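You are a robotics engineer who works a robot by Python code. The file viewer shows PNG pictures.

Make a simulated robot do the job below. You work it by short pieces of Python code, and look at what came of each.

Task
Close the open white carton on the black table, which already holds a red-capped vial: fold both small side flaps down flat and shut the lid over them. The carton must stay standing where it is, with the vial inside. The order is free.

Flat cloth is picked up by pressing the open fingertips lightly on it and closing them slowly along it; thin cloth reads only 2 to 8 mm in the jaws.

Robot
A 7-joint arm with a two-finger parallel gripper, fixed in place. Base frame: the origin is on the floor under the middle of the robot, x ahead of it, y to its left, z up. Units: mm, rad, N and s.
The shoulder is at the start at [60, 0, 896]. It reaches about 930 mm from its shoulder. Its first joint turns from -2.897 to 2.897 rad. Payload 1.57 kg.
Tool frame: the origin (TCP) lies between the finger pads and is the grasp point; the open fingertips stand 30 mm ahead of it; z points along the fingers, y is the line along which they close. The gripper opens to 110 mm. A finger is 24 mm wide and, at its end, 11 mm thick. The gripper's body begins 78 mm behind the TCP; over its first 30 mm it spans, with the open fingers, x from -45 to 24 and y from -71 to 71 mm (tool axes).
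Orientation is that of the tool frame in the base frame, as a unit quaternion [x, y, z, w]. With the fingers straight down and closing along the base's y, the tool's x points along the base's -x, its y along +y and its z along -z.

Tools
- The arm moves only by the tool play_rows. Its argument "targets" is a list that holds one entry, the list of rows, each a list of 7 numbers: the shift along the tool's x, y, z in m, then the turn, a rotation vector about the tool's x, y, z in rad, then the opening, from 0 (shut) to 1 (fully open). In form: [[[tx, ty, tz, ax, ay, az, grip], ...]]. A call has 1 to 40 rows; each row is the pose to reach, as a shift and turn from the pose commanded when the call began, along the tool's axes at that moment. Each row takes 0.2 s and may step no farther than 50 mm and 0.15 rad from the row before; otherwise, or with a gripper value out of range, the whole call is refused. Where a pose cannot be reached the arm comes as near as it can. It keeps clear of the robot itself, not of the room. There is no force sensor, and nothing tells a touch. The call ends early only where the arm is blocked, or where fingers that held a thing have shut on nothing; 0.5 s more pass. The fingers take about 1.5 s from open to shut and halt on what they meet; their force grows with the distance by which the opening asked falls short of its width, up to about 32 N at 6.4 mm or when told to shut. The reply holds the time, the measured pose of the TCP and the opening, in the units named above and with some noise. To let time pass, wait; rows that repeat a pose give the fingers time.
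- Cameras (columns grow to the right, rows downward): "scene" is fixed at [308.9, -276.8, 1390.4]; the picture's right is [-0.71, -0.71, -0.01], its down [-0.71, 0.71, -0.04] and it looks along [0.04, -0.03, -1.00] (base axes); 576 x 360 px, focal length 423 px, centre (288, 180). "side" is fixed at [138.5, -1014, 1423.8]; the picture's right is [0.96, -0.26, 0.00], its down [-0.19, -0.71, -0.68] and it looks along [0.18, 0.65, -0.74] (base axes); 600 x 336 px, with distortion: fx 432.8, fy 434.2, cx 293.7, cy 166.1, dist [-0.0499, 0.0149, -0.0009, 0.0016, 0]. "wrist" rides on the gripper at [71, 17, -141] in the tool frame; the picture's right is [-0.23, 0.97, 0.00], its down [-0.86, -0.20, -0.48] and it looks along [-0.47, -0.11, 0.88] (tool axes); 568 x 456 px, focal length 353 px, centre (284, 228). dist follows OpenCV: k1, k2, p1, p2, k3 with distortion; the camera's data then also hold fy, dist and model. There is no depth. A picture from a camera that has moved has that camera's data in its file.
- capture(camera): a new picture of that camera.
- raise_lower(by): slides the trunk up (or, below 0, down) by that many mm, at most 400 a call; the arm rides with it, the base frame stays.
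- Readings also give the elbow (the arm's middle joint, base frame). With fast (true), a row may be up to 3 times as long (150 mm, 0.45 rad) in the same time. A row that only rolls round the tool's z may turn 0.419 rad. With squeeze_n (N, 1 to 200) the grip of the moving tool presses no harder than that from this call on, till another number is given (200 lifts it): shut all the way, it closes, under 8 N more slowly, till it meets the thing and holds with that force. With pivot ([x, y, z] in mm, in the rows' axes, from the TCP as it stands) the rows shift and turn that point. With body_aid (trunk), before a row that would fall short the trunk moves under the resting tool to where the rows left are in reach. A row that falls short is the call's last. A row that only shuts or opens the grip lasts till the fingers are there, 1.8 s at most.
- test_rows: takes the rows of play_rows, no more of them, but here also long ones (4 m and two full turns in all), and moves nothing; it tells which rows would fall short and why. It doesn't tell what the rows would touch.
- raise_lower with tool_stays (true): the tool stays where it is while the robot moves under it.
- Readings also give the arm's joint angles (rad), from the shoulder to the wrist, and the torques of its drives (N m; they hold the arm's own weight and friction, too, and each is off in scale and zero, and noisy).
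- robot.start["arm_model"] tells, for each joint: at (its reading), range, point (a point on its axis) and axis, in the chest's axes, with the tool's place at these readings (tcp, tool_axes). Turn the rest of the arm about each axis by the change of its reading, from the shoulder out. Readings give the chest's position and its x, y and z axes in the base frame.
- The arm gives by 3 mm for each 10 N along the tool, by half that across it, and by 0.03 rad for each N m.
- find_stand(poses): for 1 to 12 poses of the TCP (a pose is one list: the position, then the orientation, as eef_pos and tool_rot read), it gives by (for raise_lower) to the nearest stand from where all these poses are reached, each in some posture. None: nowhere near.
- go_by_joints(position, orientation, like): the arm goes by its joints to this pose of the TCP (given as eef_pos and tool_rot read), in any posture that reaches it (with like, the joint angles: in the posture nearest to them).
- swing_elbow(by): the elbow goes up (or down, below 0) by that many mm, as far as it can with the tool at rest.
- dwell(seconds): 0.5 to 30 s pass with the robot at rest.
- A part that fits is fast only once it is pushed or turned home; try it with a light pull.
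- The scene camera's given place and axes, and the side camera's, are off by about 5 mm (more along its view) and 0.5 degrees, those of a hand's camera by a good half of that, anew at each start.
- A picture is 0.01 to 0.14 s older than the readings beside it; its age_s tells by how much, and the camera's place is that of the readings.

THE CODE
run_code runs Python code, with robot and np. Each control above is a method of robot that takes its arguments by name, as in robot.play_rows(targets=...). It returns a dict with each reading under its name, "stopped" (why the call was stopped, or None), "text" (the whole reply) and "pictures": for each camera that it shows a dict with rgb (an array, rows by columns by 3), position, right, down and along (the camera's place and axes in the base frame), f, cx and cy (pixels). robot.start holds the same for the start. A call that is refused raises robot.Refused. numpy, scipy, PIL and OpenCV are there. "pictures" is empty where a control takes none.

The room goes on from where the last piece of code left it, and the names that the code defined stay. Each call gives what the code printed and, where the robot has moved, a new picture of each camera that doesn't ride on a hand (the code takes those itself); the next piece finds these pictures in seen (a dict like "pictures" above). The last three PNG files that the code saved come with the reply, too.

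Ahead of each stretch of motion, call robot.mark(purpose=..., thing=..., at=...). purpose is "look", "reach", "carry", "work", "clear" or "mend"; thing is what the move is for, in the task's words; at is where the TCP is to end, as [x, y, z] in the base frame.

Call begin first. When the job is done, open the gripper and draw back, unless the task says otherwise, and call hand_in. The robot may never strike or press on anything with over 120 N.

Request:
begin()

```text
The code runs in /workdir/runs/start0.
clock: 0.0
eef_pos: [519.5, -89.0, 727.4]
tool_rot: [0.0, 1.0, 0.0, 0.0]
width: 109.9
joint angles: [0.194, 0.255, 0.274, 1.691, 0.0, 0.922, -0.194]
joint torques: [-0.95, -14.05, -12.84, -8.45, 0.02, 0.08, -0.06]
elbow: [208.0, -28.1, 1162.8]
trunk travel left (down, up): [-303.0, 287.0]
chest position: [0.1, 0.6, 896.0]
chest axes: [[1.0, 0.0002, 0.0], [-0.0002, 1.0, 0.0], [0.0, 0.0, 1.0]]
at 0 s; pictures: scene, side
```

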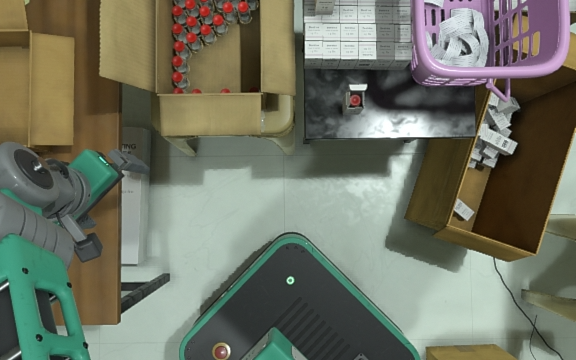

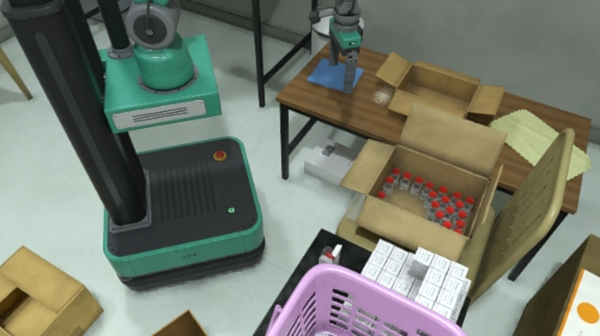

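```python
import numpy as np, cv2
from PIL import Image
s=robot.start
for k,v in s.items():
    if k!='pictures': print(k,v)
for c,p in s['pictures'].items():
    print(c,{k:v for k,v in p.items() if k!='rgb'})
def crop(p,x0,y0,x1,y1,sc,name):
    im=Image.fromarray(p['rgb'][y0:y1,x0:x1]).resize((int((x1-x0)*sc),int((y1-y0)*sc)),Image.BICUBIC); im.save(name)
crop(s['pictures']['scene'],290,40,430,160,8,'a.png')
crop(s['pictures']['side'],280,210,400,310,8,'b.png')
w=robot.capture(camera='wrist')
print(w['text'])
Image.fromarray(w['pictures']['wrist']['rgb']).save('c.png')
```

```text
stopped None
text clock: 0.0
eef_pos: [519.5, -89.0, 727.4]
tool_rot: [0.0, 1.0, 0.0, 0.0]
width: 109.9
joint angles: [0.194, 0.255, 0.274, 1.691, 0.0, 0.922, -0.194]
joint torques: [-0.95, -14.05, -12.84, -8.45, 0.02, 0.08, -0.06]
elbow: [208.0, -28.1, 1162.8]
trunk travel left (down, up): [-303.0, 287.0]
chest position: [0.1, 0.6, 896.0]
chest axes: [[1.0, 0.0002, 0.0], [-0.0002, 1.0, 0.0], [0.0, 0.0, 1.0]]
clock 0.0
eef_pos [519.5, -89.0, 727.4]
tool_rot [0.0, 1.0, 0.0, 0.0]
width 109.9
joint angles [0.194, 0.255, 0.274, 1.691, 0.0, 0.922, -0.194]
joint torques [-0.95, -14.05, -12.84, -8.45, 0.02, 0.08, -0.06]
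elbow [208.0, -28.1, 1162.8]
trunk travel left (down, up) [-303.0, 287.0]
chest position [0.1, 0.6, 896.0]
chest axes [[1.0, 0.0002, 0.0], [-0.0002, 1.0, 0.0], [0.0, 0.0, 1.0]]
arm_model {'at': [0.19373, 0.25499, 0.27384, 1.6907, 0.0, 0.92206, -0.19391], 'range': [[-2.86234, 2.86234], [-1.46608, 2.05949], [-0.45379, 1.65806], [0.03491, 2.56563], [-1.46608, 1.46608], [-2.00713, 2.00713], [-3.00197, 3.00197]], 'point': [[60.0, 0.0, -164.0], [60.0, 0.0, 0.1], [98.7, -7.6, 151.4], [207.6, -29.0, 267.7], [458.6, -78.2, 120.3], [519.0, -90.1, 73.6], [519.0, -90.1, 3.6]], 'axis': [[0.0, 0.0, -1.0], [0.1926, 0.9813, 0.0], [0.1926, 0.9813, 0.0], [0.1926, 0.9813, 0.0], [-0.5929, 0.1164, -0.7968], [0.1925, 0.9813, 0.0001], [-0.0001, 0.0001, -1.0]], 'slides': [False, False, False, False, False, False, False], 'tcp': [519.0, -90.1, -169.4], 'tool_axes': [[-1.0, -0.0002, 0.0001], [-0.0002, 1.0, 0.0001], [-0.0001, 0.0001, -1.0]]}
scene {'position': array([ 308.9, -276.8, 1390.4]), 'right': array([-0.707 , -0.7072, -0.006 ]), 'down': array([-0.7064,  0.7065, -0.0436]), 'along': array([ 0.035 , -0.0266, -0.999 ]), 'f': 423.4, 'cx': 288.0, 'cy': 180.0, 'age_s': 0.017}
wrist {'position': array([449.1, -74.2, 867.3]), 'right': array([ 0.2278,  0.9737, -0.0012]), 'down': array([ 0.8551, -0.1995,  0.4785]), 'along': array([ 0.4658, -0.1101, -0.878 ]), 'f': 352.8, 'cx': 284.0, 'cy': 228.0, 'age_s': 0.024}
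side {'position': array([  138.5, -1014. ,  1423.8]), 'right': array([ 0.9646, -0.2638,  0.    ]), 'down': array([-0.1944, -0.7108, -0.676 ]), 'along': array([ 0.1784,  0.6521, -0.7369]), 'f': 432.8, 'cx': 293.7, 'cy': 166.1, 'fy': 434.2, 'dist': array([-0.0499,  0.0149, -0.0009,  0.0016,  0.    ]), 'model': 'radial', 'age_s': 0.012}
taken
at 0 s; pictures: a.png, b.png, c.png
```

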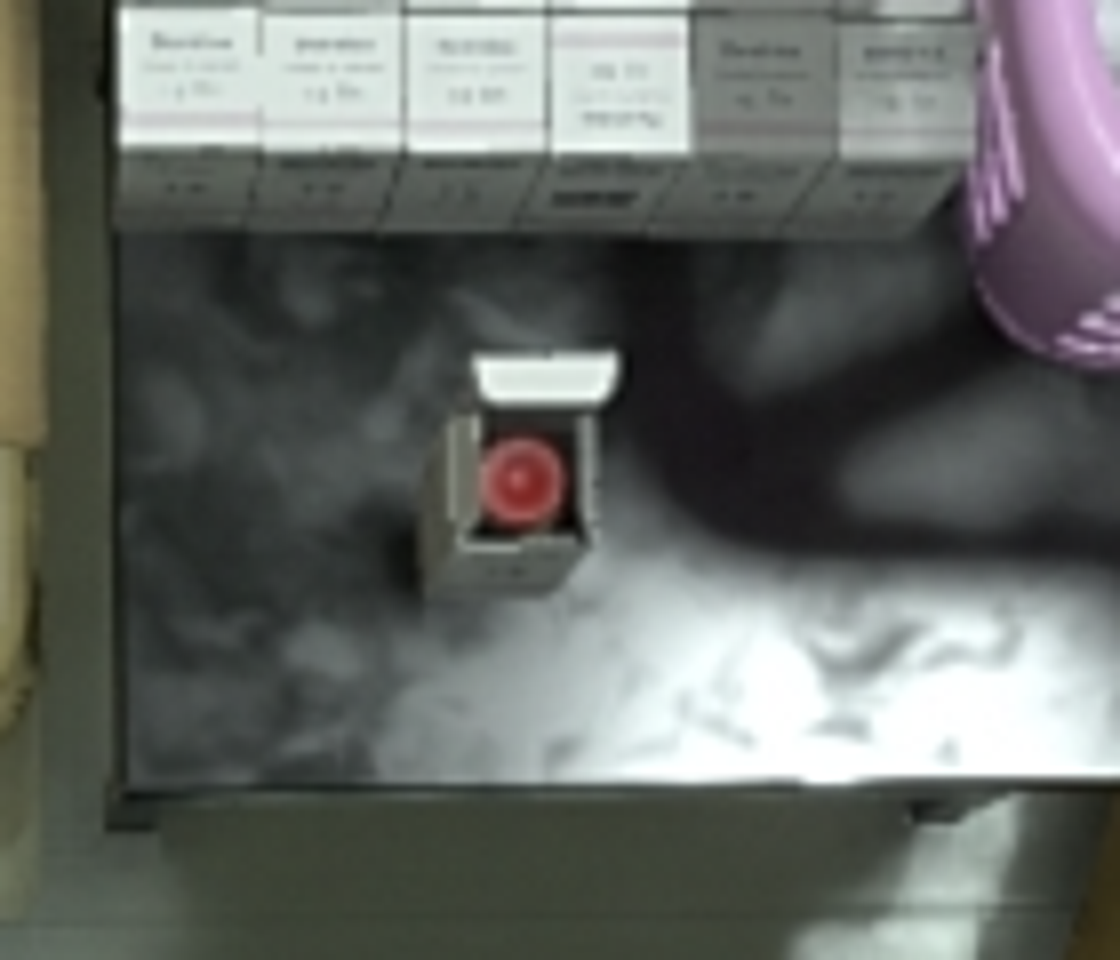

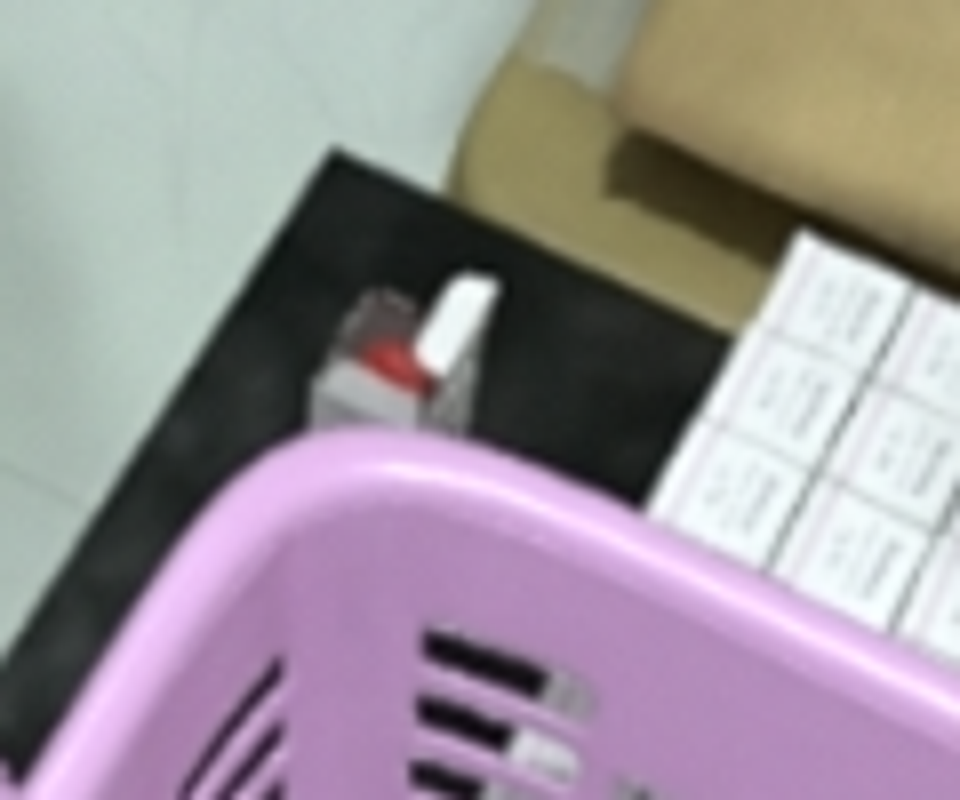

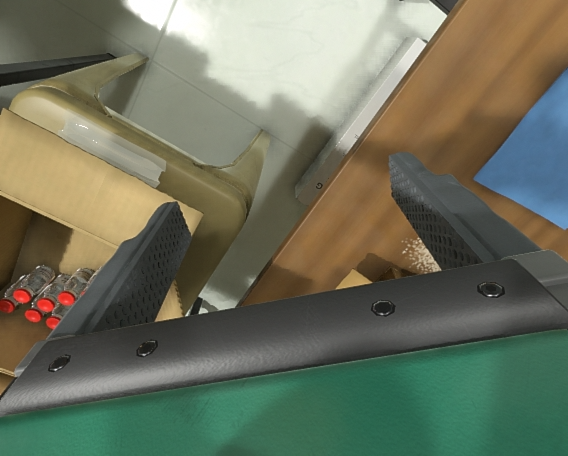

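```python
def ray(p,u,v):
    fx=p['f']; fy=p.get('fy',fx)
    if 'dist' in p:
        K=np.array([[fx,0,p['cx']],[0,fy,p['cy']],[0,0,1]])
        x,y=cv2.undistortPoints(np.array([[[u,v]]],float),K,np.array(p['dist'],float))[0,0]
    else: x,y=(u-p['cx'])/fx,(v-p['cy'])/fy
    d=np.array(p['right'])*x+np.array(p['down'])*y+np.array(p['along'])
    return np.array(p['position'],float),d/np.linalg.norm(d)
def tri(*obs):
    A=np.zeros((3,3));b=np.zeros(3);R=[]
    for p,u,v in obs:
        o,d=ray(p,u,v);M=np.eye(3)-np.outer(d,d);A+=M;b+=M@o;R.append((o,M))
    X=np.linalg.solve(A,b)
    return X.round(1),[round(float(np.linalg.norm(M@(X-o))),1) for o,M in R]
def atz(p,u,v,z):
    o,d=ray(p,u,v);return (o+d*(z-o[2])/d[2]).round(1)
def proj(p,X):
    X=np.atleast_2d(X)-np.array(p['position'])
    c=np.stack([X@p['right'],X@p['down'],X@p['along']],1)
    x=c[:,0]/c[:,2];y=c[:,1]/c[:,2]
    if 'dist' in p:
        k1,k2,p1,p2,k3=p['dist'];r2=x*x+y*y;f=1+k1*r2+k2*r2**2+k3*r2**3
        x,y=x*f+2*p1*x*y+p2*(r2+2*x*x),y*f+p1*(r2+2*y*y)+2*p2*x*y
    return np.stack([p['cx']+p['f']*x,p['cy']+p.get('fy',p['f'])*y],1)
S=s['pictures']['scene'];D=s['pictures']['side']
def sc(x,y): return (S,290+x/8-.5,40+y/8-.5)
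def sd(x,y): return (D,280+x/8-.5,210+y/8-.5)
print('table corner',tri(sc(125,785),sd(335,148)))
print('cap',tri(sc(521,481),sd(392,372)))
print('lid top A',tri(sc(474,355),sd(499,281)))
print('lid top B',tri(sc(621,353),sd(447,376)))
print('tuck A',tri(sc(486,403),sd(462,273)))
print('tuck B',tri(sc(603,403),sd(415,355)))
print('stack corner',tri(sc(120,146),sd(803,230)))
# average a number of frames
def avg(cam,n=8):
    L=[robot.capture(camera=cam)['pictures'][cam] for i in range(n)]
    p=dict(L[-1]);p['rgb']=np.mean([l['rgb'].astype(float) for l in L],0).round().astype(np.uint8);return p
S2=avg('scene');D2=avg('side')
crop(S2,240,0,576,220,4,'a.png');crop(D2,220,150,520,336,4,'b.png')
```

```text
table corner (array([ 382.9, -395.2,  458. ]), [1.7, 1.7])
cap (array([ 360.3, -515.8,  519.6]), [0.6, 0.6])
lid top A (array([ 388.7, -518.6,  561.8]), [1.2, 1.2])
lid top B (array([ 363.6, -544.5,  562.2]), [1.5, 1.5])
tuck A (array([ 378.9, -512.5,  560.9]), [1.8, 1.8])
tuck B (array([ 358.1, -533.6,  558.5]), [1.3, 1.3])
stack corner (array([ 496. , -504.1,  523.1]), [1.3, 1.3])
at 0 s; pictures: a.png, b.png
```

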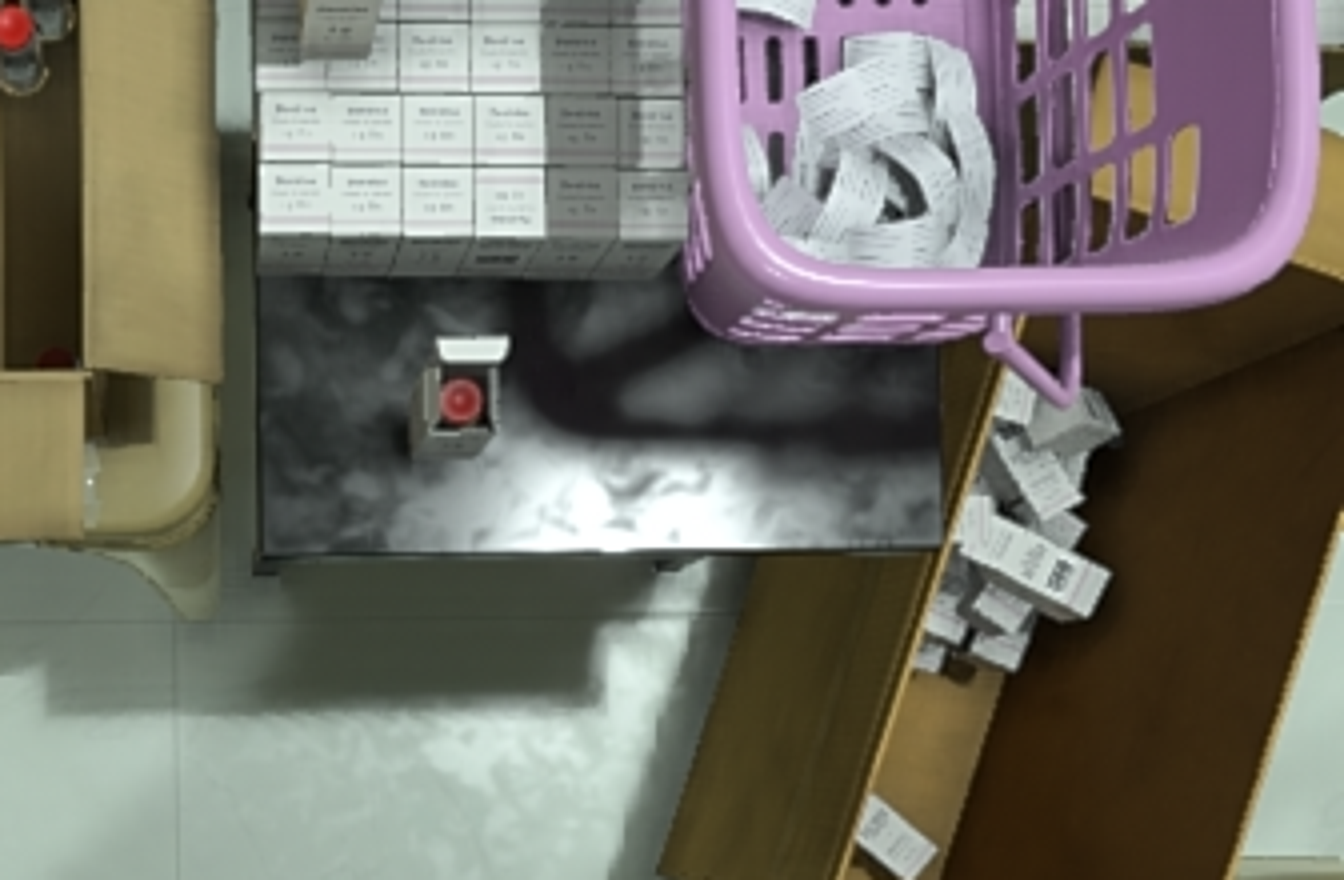

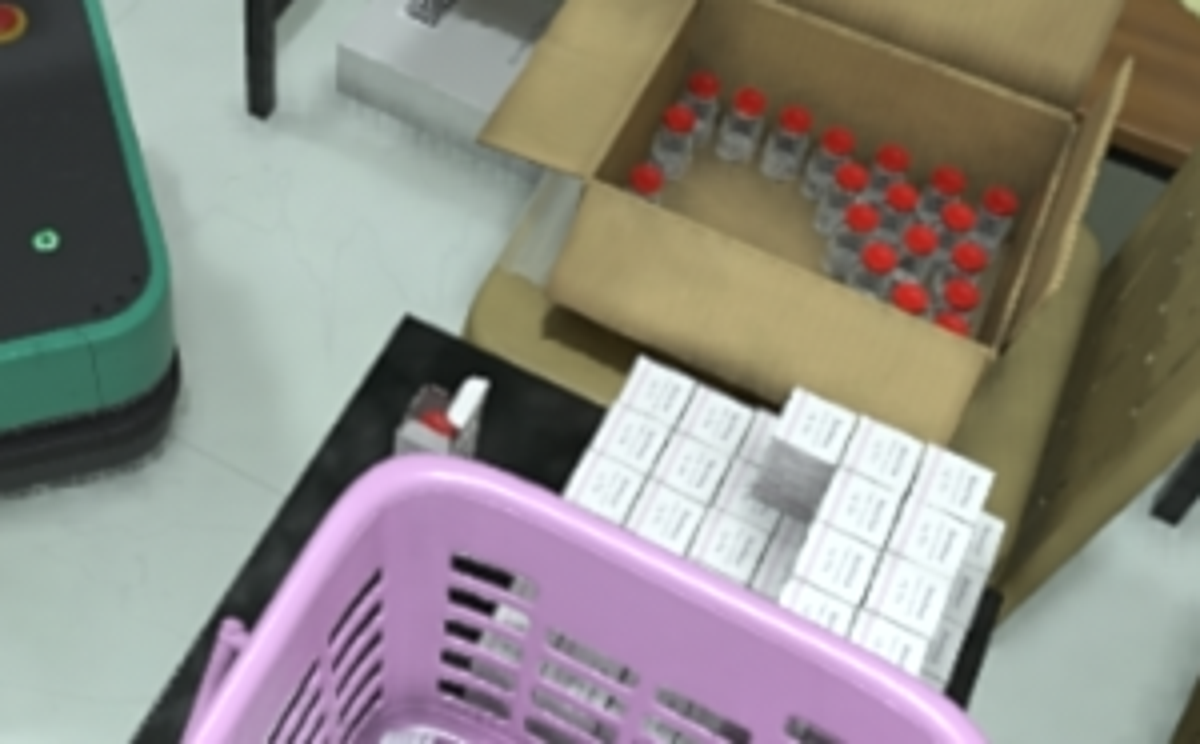

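```python
U=np.array([-0.7071,-0.7071,0]);V=np.array([0.7071,-0.7071,0]);C0=np.array([361,-516,0.])
def uv(X): X=np.array(X)-C0; return np.array([X@U,X@V,X[2]]).round(1)
for z in range(600,800,20):
    print(z,uv(atz(S,240+712/4,100/4,z)),uv(atz(D,220+700/4,150+570/4,z)),'|',uv(atz(S,240+950/4,288/4,z)),uv(atz(D,220+290/4,150+585/4,z)))
print('box flap corner',[uv(tri((S,240+220/4,380/4),(D,220+548/4,150+298/4))[0])], uv(tri((S,240+85/4,370/4),(D,220+590/4,150+180/4))[0]))
from scipy.spatial.transform import Rotation as Rot
R0=np.stack([-V,-U,[0,0,-1]],1);q0=Rot.from_matrix(R0).as_quat();print(q0,np.linalg.det(R0))
print(robot.find_stand(poses=[[361,-516,z,*q0] for z in (550,600,700)]))
```

```text
600 [109.4 122.5 600. ] [ 54.7 174.2 600. ] | [220.1  32.2 600. ] [165.3  -4.4 600. ]
620 [103.2 114.3 620. ] [ 65.7 174.6 620. ] | [211.1  26.2 620. ] [1.737e+02 4.000e-01 6.200e+02]
640 [ 97.2 105.9 640. ] [ 76.7 175.1 640. ] | [202.2  20.1 640. ] [182.    5.2 640. ]
660 [ 91.   97.7 660. ] [ 87.8 175.6 660. ] | [193.4  14.1 660. ] [190.4  10.1 660. ]
680 [ 84.9  89.3 680. ] [ 98.8 176.1 680. ] | [184.4   8.1 680. ] [198.8  14.9 680. ]
700 [ 78.8  81.  700. ] [109.9 176.6 700. ] | [175.6   2.1 700. ] [207.1  19.7 700. ]
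720 [ 72.7  72.7 720. ] [120.9 177.2 720. ] | [166.6  -4.  720. ] [215.5  24.5 720. ]
740 [ 66.6  64.3 740. ] [131.9 177.6 740. ] | [157.7 -10.  740. ] [223.8  29.5 740. ]
760 [ 60.5  56.1 760. ] [143.  178.2 760. ] | [148.8 -16.  760. ] [232.1  34.3 760. ]
780 [ 54.4  47.7 780. ] [154.  178.6 780. ] | [139.9 -22.1 780. ] [240.5  39.1 780. ]
box flap corner [array([-124.8,   15.8,  504.6])] [-193.1   10.1  547.5]
[0.38268343 0.92387953 0.         0.        ] 0.9999808199999999
{'stopped': None, 'text': 'by: 0.0', 'by': 0.0, 'pictures': {}}
at 0 s; pictures: scene, side
```

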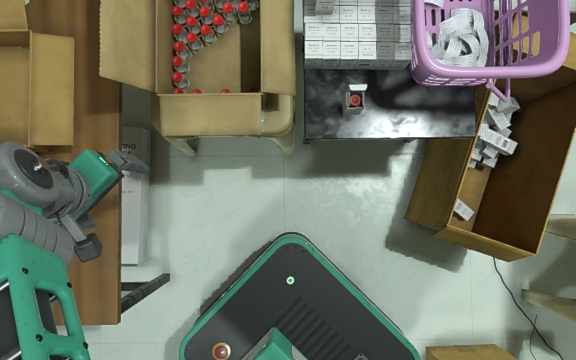

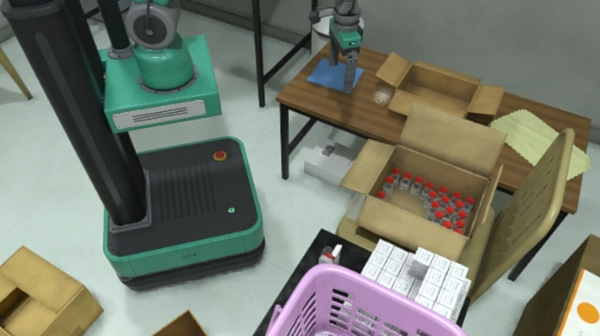

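```python
from scipy.spatial.transform import Slerp
U=np.array([-1,-1,0])/2**.5;V=np.array([1,-1,0])/2**.5;Z=np.array([0,0,1.])
R0=np.stack([-V,-U,-Z],1)
def W(u,v,z): return C0+u*U+v*V+z*Z
cmd={'p':np.array([519.5,-89.0,727.4]),'R':Rot.from_quat([0,1,0,0]).as_matrix(),'g':110.}
def mkrows(poses):
    rows=[]
    for p,R,g in poses:
        rows.append([*(cmd['R'].T@(p-cmd['p'])/1000),*Rot.from_matrix(cmd['R'].T@R).as_rotvec(),float(np.clip(g/110,0,1))])
    return [[[float(x) for x in r] for r in rows]]
def play(poses,**kw):
    r=robot.play_rows(targets=mkrows(poses),**kw)
    cmd['p'],cmd['R'],cmd['g']=poses[-1][0].copy(),poses[-1][1].copy(),poses[-1][2]
    print('stopped',r['stopped'],'| uvz',uv(r['eef_pos']),'cmd',uv(cmd['p']),'w',r['width'],'rot err',Rot.from_matrix(cmd['R'].T@Rot.from_quat(r['tool_rot']).as_matrix()).as_rotvec().round(4),'t',r['clock'])
    print(r['joint angles'],r['joint torques'])
    return r
def line(p1,R1,g1,n,ease=True,start=None):
    p0,Ra,g0=start if start else (cmd['p'],cmd['R'],cmd['g'])
    sl=Slerp([0,1],Rot.from_matrix([Ra,R1]));out=[]
    for i in range(1,n+1):
        t=i/n
        if ease: t=t*t*(3-2*t)
        out.append((p0+(p1-p0)*t,sl(t).as_matrix(),g0+(g1-g0)*t))
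    return out
crop(S2,0,120,180,280,6,'g1.png')
P=line(W(-115,-40,650),R0,66,14)
print(robot.test_rows(targets=mkrows(P))['text'])
robot.mark(purpose='reach',thing='side flaps of the open white carton',at=W(-115,-40,650).tolist())
r=play(P)
W1=avg('wrist');print({k:v for k,v in W1.items() if k!='rgb'})
crop(W1,0,0,568,456,2,'w.png')
```

```text
every row is in reach
stopped None | uvz [-113.4  -40.2  648.9] cmd [-115.  -40.  650.] w 65.6 rot err [-0.0018  0.0008 -0.0014] t 3.5
[0.859, 0.585, 0.288, 1.388, -0.005, 0.881, -0.07] [-1.0, -17.42, -14.05, -8.3, 0.03, 0.03, -0.13]
{'position': array([ 375.2, -346.5,  789.4]), 'right': array([0.8495, 0.5277, 0.0056]), 'down': array([ 0.461 , -0.7472,  0.4787]), 'along': array([ 0.2568, -0.404 , -0.878 ]), 'f': 352.8, 'cx': 284.0, 'cy': 228.0, 'age_s': 0.041}
at 4 s; pictures: scene, side, g1.png, w.png
```

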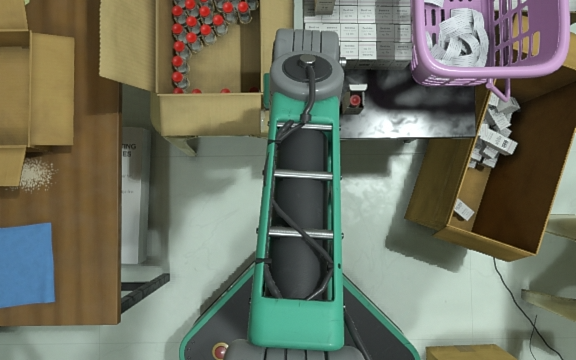

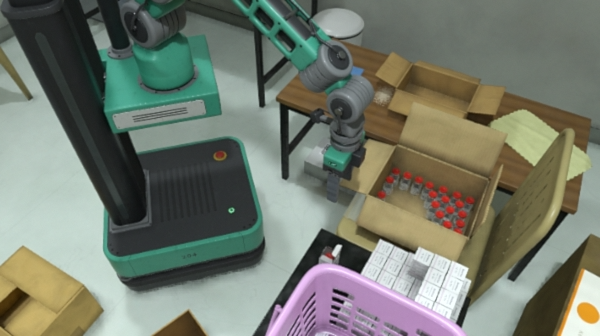

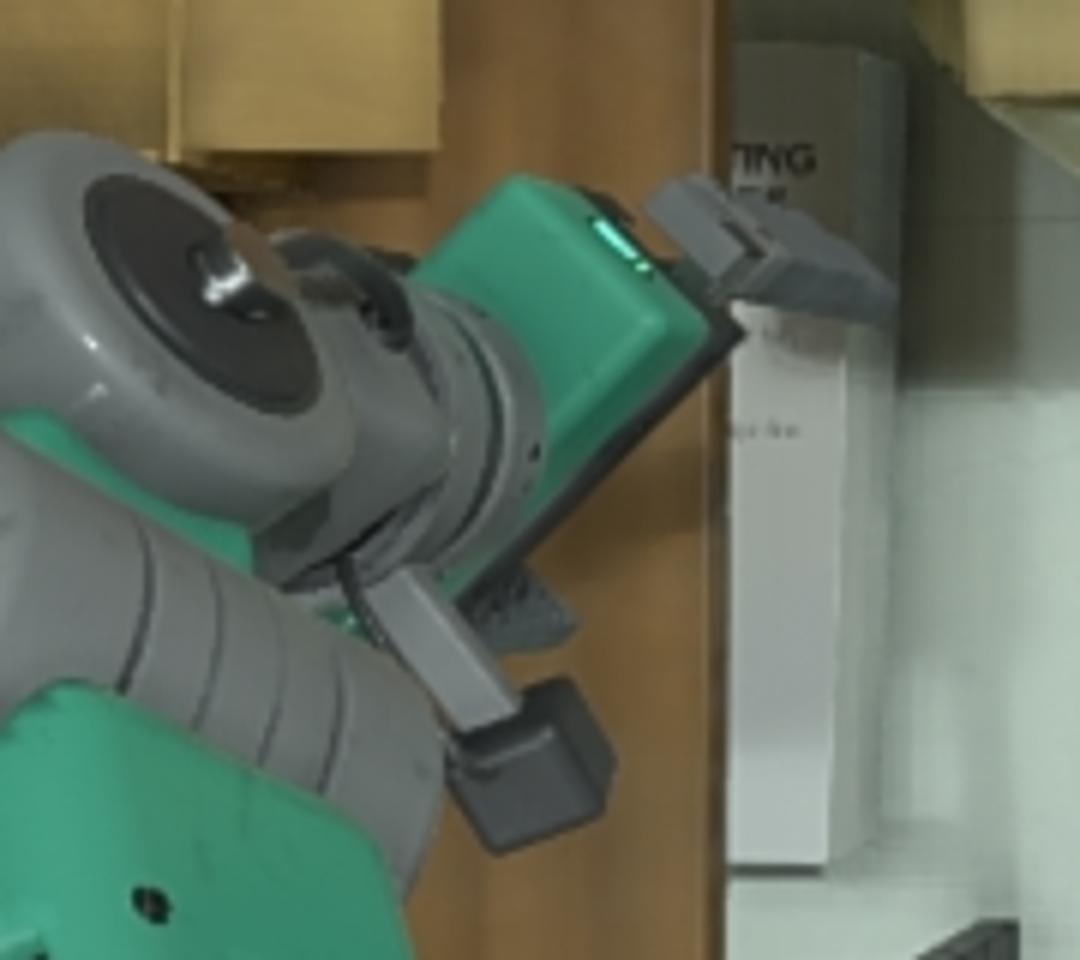

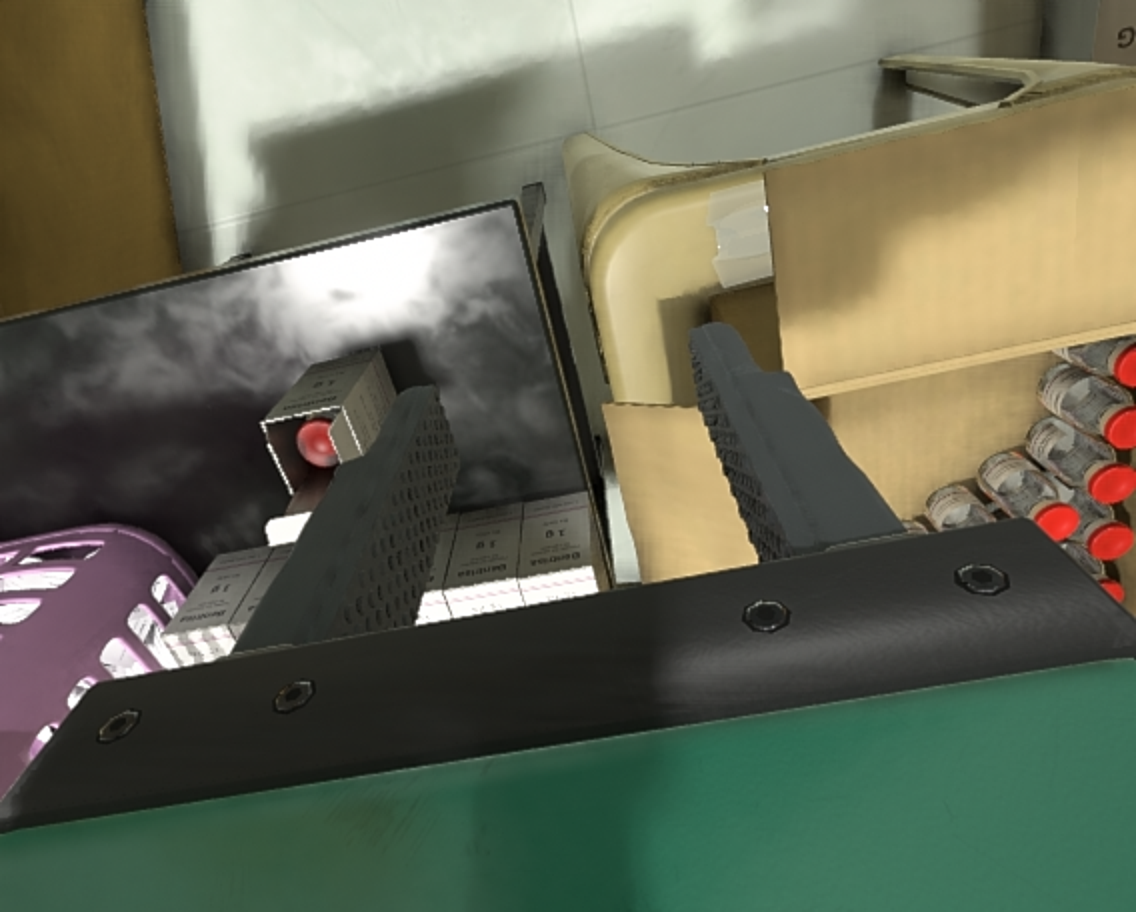

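```python
crop(W1,110,160,240,290,8,'w1.png')
D3=avg('side');crop(D3,290,90,390,270,6,'d.png')
robot.mark(purpose='reach',thing='side flaps of the open white carton',at=W(-1,-8,612).tolist())
r=play(line(W(-1,-8,612),R0,66,7))
W2=avg('wrist');print({k:v for k,v in W2.items() if k!='rgb'})
crop(W2,190,80,390,280,5,'w.png')
```

```text
stopped None | uvz [-6.000e-01 -7.400e+00  6.114e+02] cmd [ -1.  -8. 612.] w 65.6 rot err [-0.0037  0.0015 -0.0014] t 5.3
[1.049, 0.833, 0.237, 1.136, -0.007, 0.937, -0.258] [-0.73, -20.38, -14.73, -8.22, 0.05, 0.05, -0.11]
{'position': array([ 317. , -449.8,  751.2]), 'right': array([0.8485, 0.5292, 0.0045]), 'down': array([ 0.4631, -0.7466,  0.4776]), 'along': array([ 0.2561, -0.4031, -0.8786]), 'f': 352.8, 'cx': 284.0, 'cy': 228.0, 'age_s': 0.034}
at 5 s; pictures: scene, side, w1.png, d.png, w.png
```

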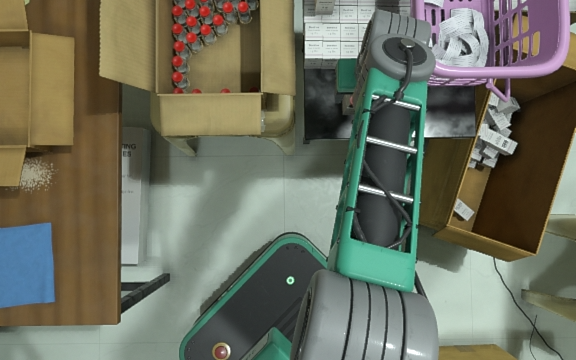

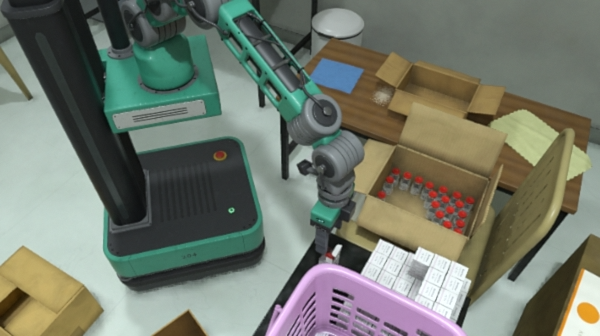

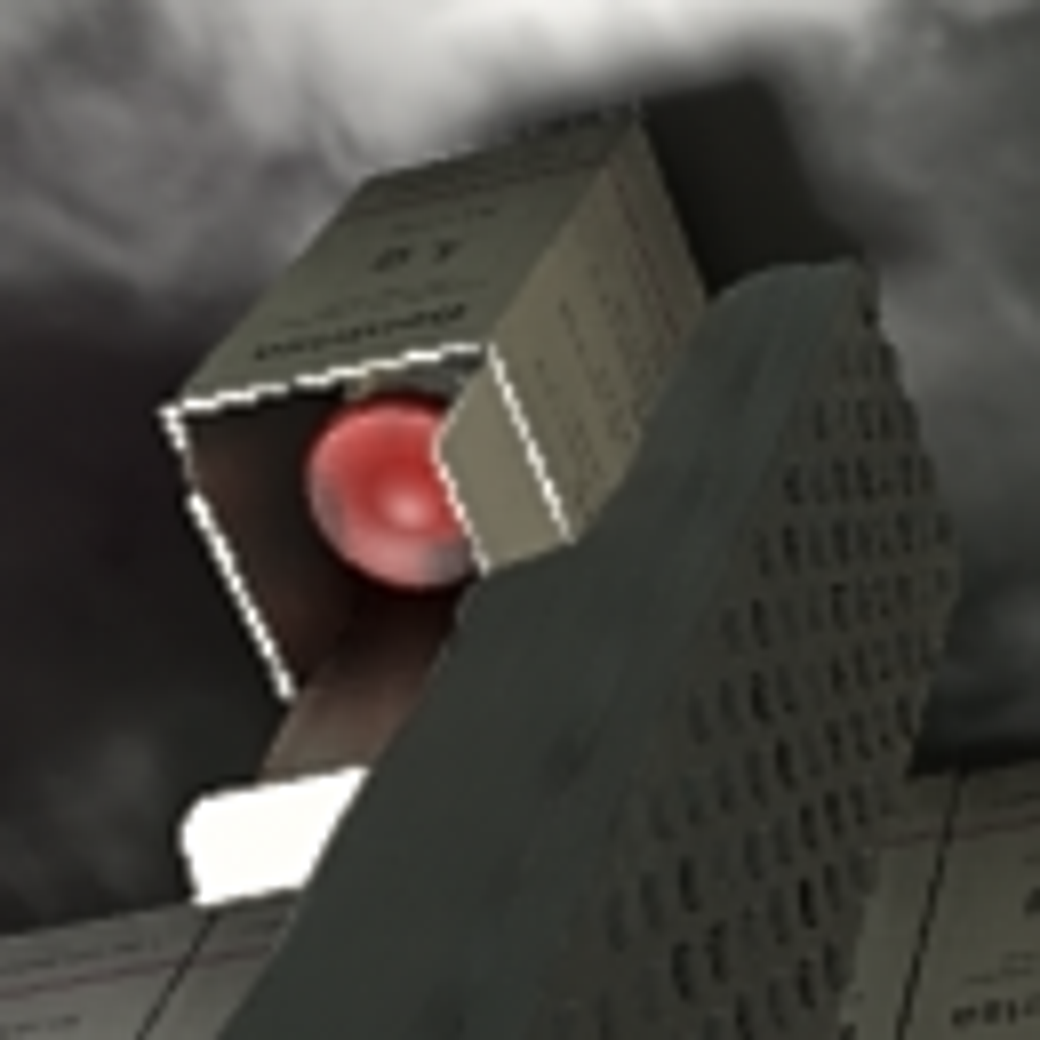

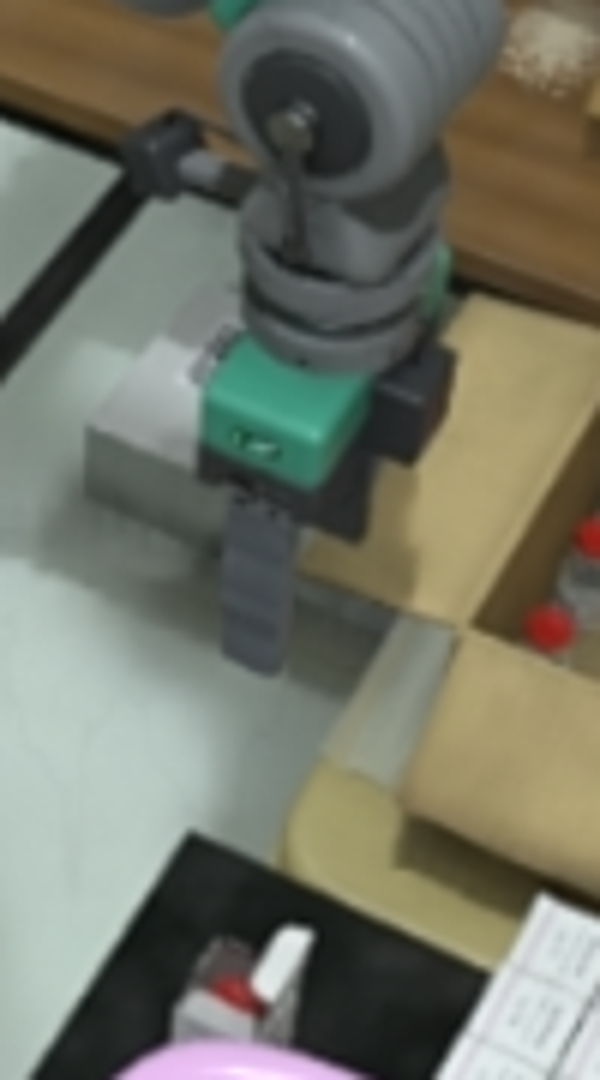

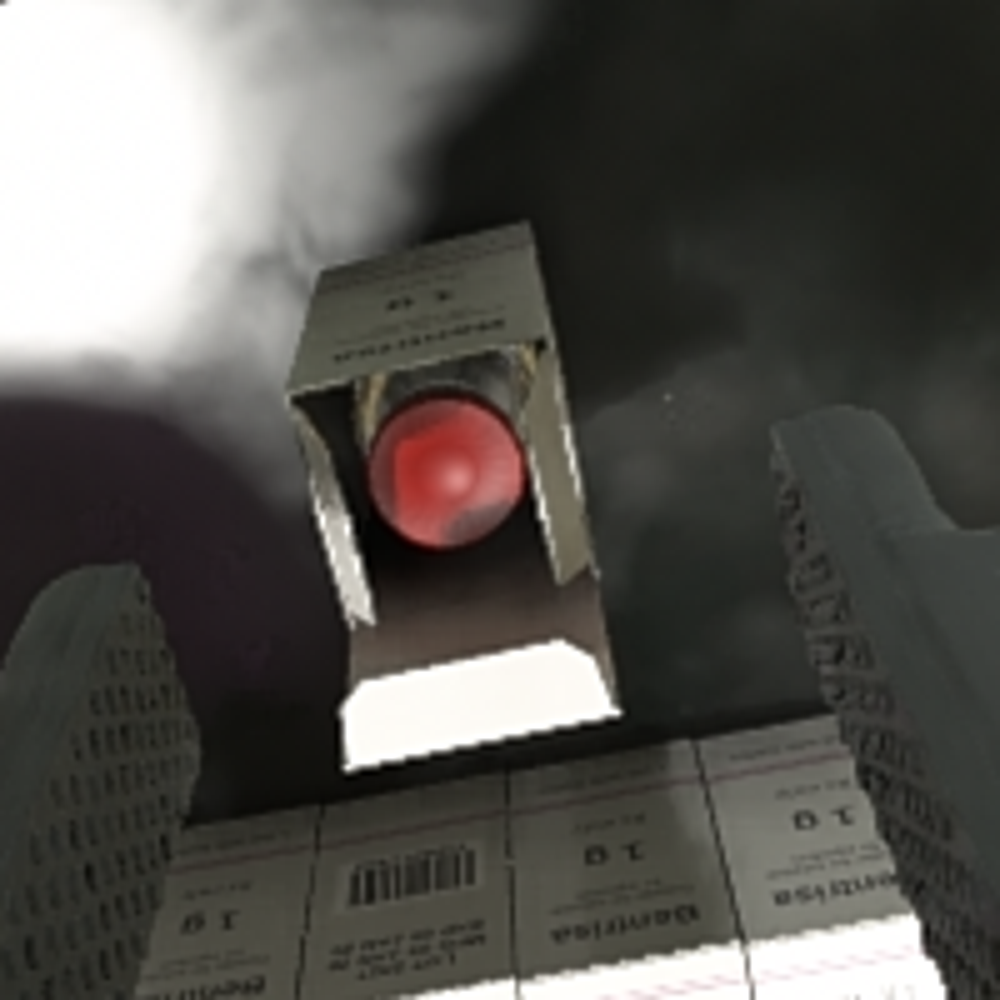

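```python
np.set_printoptions(suppress=True)
def w1(x,y): return (W1,110+x/8-.5,160+y/8-.5)
def w2(x,y): return (W2,190+x/5-.5,80+y/5-.5)
for n,a,b in [('front top +u',(163,410),(287,393)),('front top -u',(487,345),(549,336)),('front bot +u',(368,180),(319,270)),('front bot -u',(636,103),(528,222)),
 ('cap',(405,492),(447,472)),('lid top +u',(198,905),(345,771)),('tuck +u',(203,800),(364,682)),('flap- tip front',(440,440),(530,440)),('flap+ tip front',(195,497),(343,512)),('flap+ tip back',(290,697),(374,622))]:
    X,e=tri(w1(*a),w2(*b));print(n,uv(X),e)
def T2W(r,X): return np.array(r['eef_pos'])+np.atleast_2d(X)@Rot.from_quat(r['tool_rot']).as_matrix().T
def overlay(p,segs,box,sc,name):
    x0,y0,x1,y1=box
    im=np.array(Image.fromarray(p['rgb'][y0:y1,x0:x1]).resize((int((x1-x0)*sc),int((y1-y0)*sc)),Image.BICUBIC))
    im=(255*(im/255.)**0.7).astype(np.uint8)
    for sg in segs:
        q=(proj(p,np.array(sg))+.5-[x0,y0])*sc
        cv2.polylines(im,[np.round(q*16).astype(np.int32)],False,(0,255,255),1,cv2.LINE_AA,4)
    Image.fromarray(im).save(name)
def fingersegs(r):
    out=[];h=r['width']/2
    for sg in(1,-1):
        out.append(T2W(r,[[12,sg*h,-40],[12,sg*h,30],[-12,sg*h,30],[-12,sg*h,-40]]))
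        out.append(T2W(r,[[12,sg*h,30],[12,sg*(h+11),30],[12,sg*(h+11),0]]))
    return out
overlay(W2,fingersegs(r),(150,130,450,330),4,'a.png')
overlay(s['pictures']['wrist'],fingersegs(s),(40,130,560,360),2.5,'b.png')
D4=avg('side');overlay(D4,fingersegs(r),(290,190,370,280),10,'c.png')
Rt=Rot.from_quat(r['tool_rot']).as_matrix()
print(Rt.T@(W2['position']-r['eef_pos']),Rt.T@W2['right'],Rt.T@W2['down'],Rt.T@W2['along'])
r2=r
```

```text
front top +u [ 23.4 -13.8 522.8] [0.1, 0.1]
front top -u [-12.2 -13.1 522.5] [0.3, 0.3]
front bot +u [ 24.  -13.3 454. ] [0.5, 0.5]
front bot -u [-11.5 -13.3 451. ] [0.4, 0.4]
cap [  5.8   4.  516.2] [0.0, 0.0]
lid top +u [ 23.8  25.5 557.2] [0.2, 0.2]
tuck +u [ 18.4  14.3 556.6] [0.2, 0.2]
flap- tip front [ -6.8  -4.7 530. ] [1.9, 1.9]
flap+ tip front [ 19.1  -3.4 532.7] [3.7, 3.7]
flap+ tip back [ 19.   16.8 533.1] [0.2, 0.2]
[  70.69162232   15.67345294 -139.6351224 ] [-0.22709483  0.97388476 -0.00124657] [-0.85438306 -0.1998543  -0.4796486 ] [-0.46732555 -0.10782254  0.87749411]
at 5 s; pictures: a.png, b.png, c.png
```

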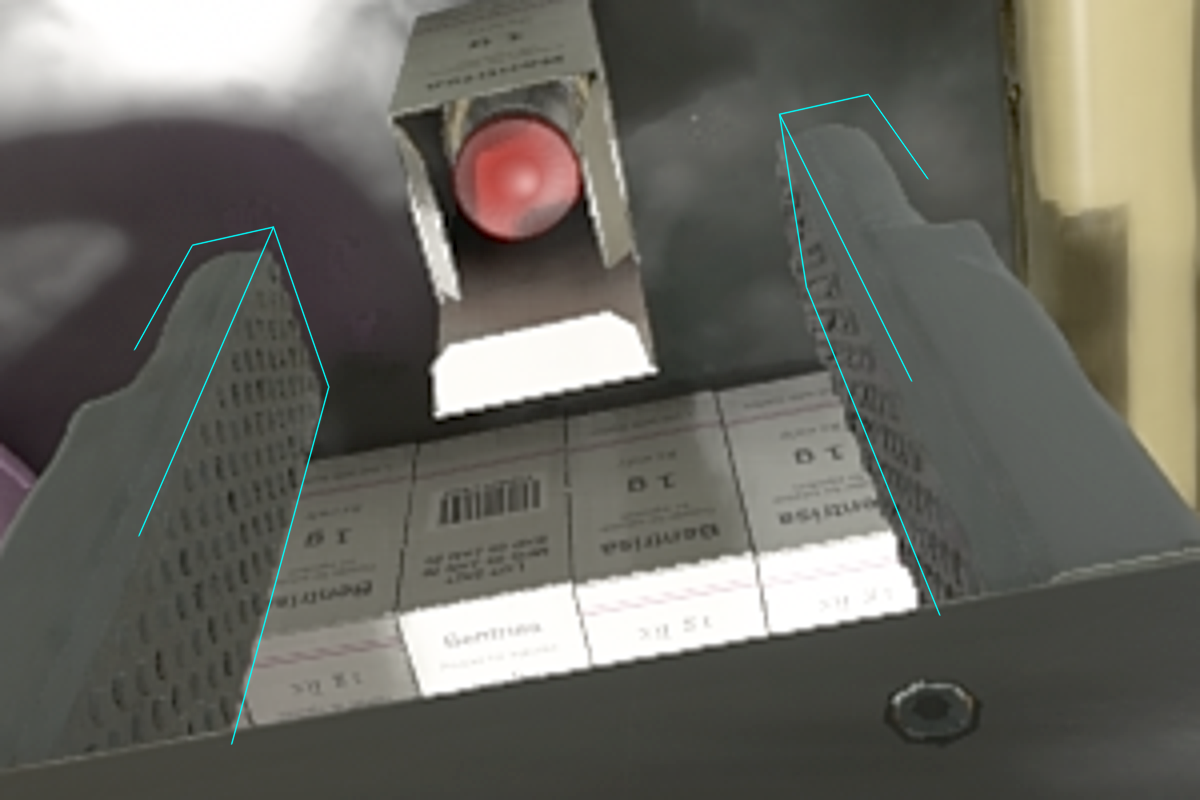

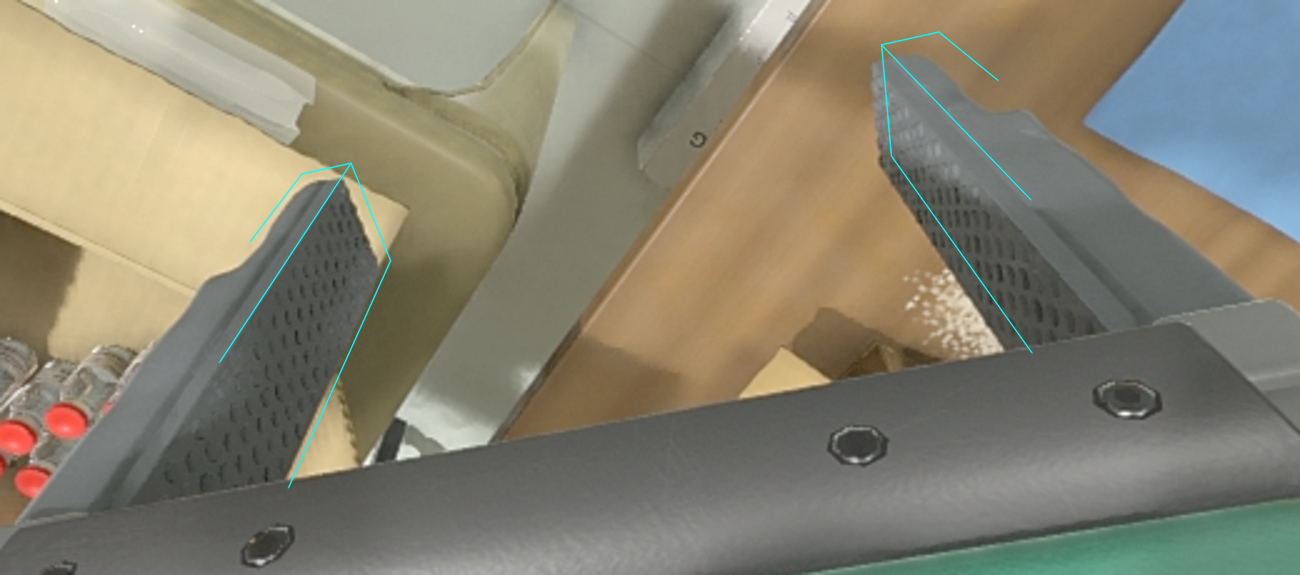

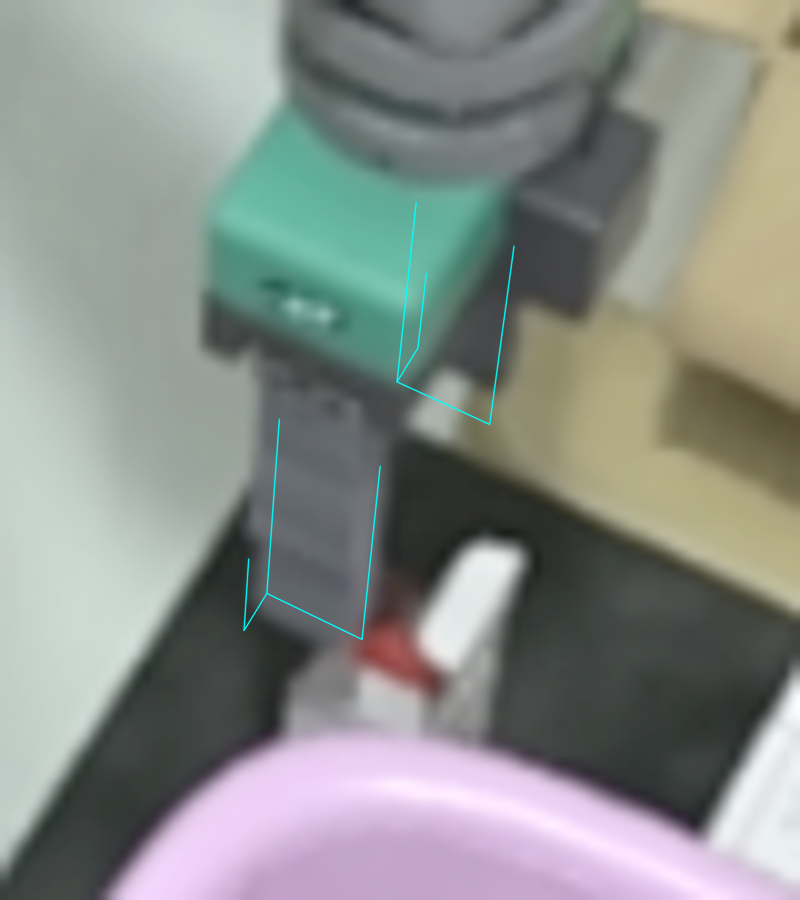

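```python
L=[robot.capture(camera='wrist') for i in range(6)]
for l in L: print(l['pictures']['wrist']['position'],l['pictures']['wrist']['along'],l.get('eef_pos'))
print(L[0].keys())
for n,a in [('back -u',w2(597,575)),('back -u w1',w1(570,540)),('back +u',w2(347,632)),('f+',w2(287,393)),('f-',w2(549,336))]:
    print(n,uv(atz(*a,522.6)))
for n,a in [('lid -u',w2(622,714)),('lid +u',w2(345,771)),('tuck -u',w2(562,640)),('tuck +u',w2(364,682)),('tuck -u2',w2(593,656)),('tuck +u2',w2(340,707))]:
    print(n,uv(atz(*a,557)))
overlay(W2,[],(235,115,325,245),9,'a.png')
overlay(W1,[],(120,165,210,280),9,'b.png')
overlay(D2,[],(310,235,355,275),20,'c.png')
```

```text
[ 317.  -449.8  751.2] [ 0.2561 -0.4031 -0.8786] None
[ 317.  -449.8  751.2] [ 0.2561 -0.4031 -0.8786] None
[ 317.  -449.8  751.2] [ 0.2561 -0.4031 -0.8786] None
[ 317.  -449.8  751.2] [ 0.2561 -0.4031 -0.8786] None
[ 317.  -449.8  751.2] [ 0.2561 -0.4031 -0.8786] None
[ 317.  -449.8  751.2] [ 0.2561 -0.4031 -0.8786] None
dict_keys(['stopped', 'text', 'taken', 'pictures'])
back -u [-11.7  21.3 522.6]
back -u w1 [-12.2  10.8 522.6]
back +u [ 24.7  21.8 522.6]
f+ [ 23.5 -13.9 522.6]
f- [-12.2 -13.4 522.6]
lid -u [-11.7  25.5 557. ]
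lid +u [ 23.9  25.5 557. ]
tuck -u [ -6.5  13.7 557. ]
tuck +u [ 18.3  13.8 557. ]
tuck -u2 [ -9.8  16.7 557. ]
tuck +u2 [ 22.1  16.5 557. ]
at 5 s; pictures: a.png, b.png, c.png
```

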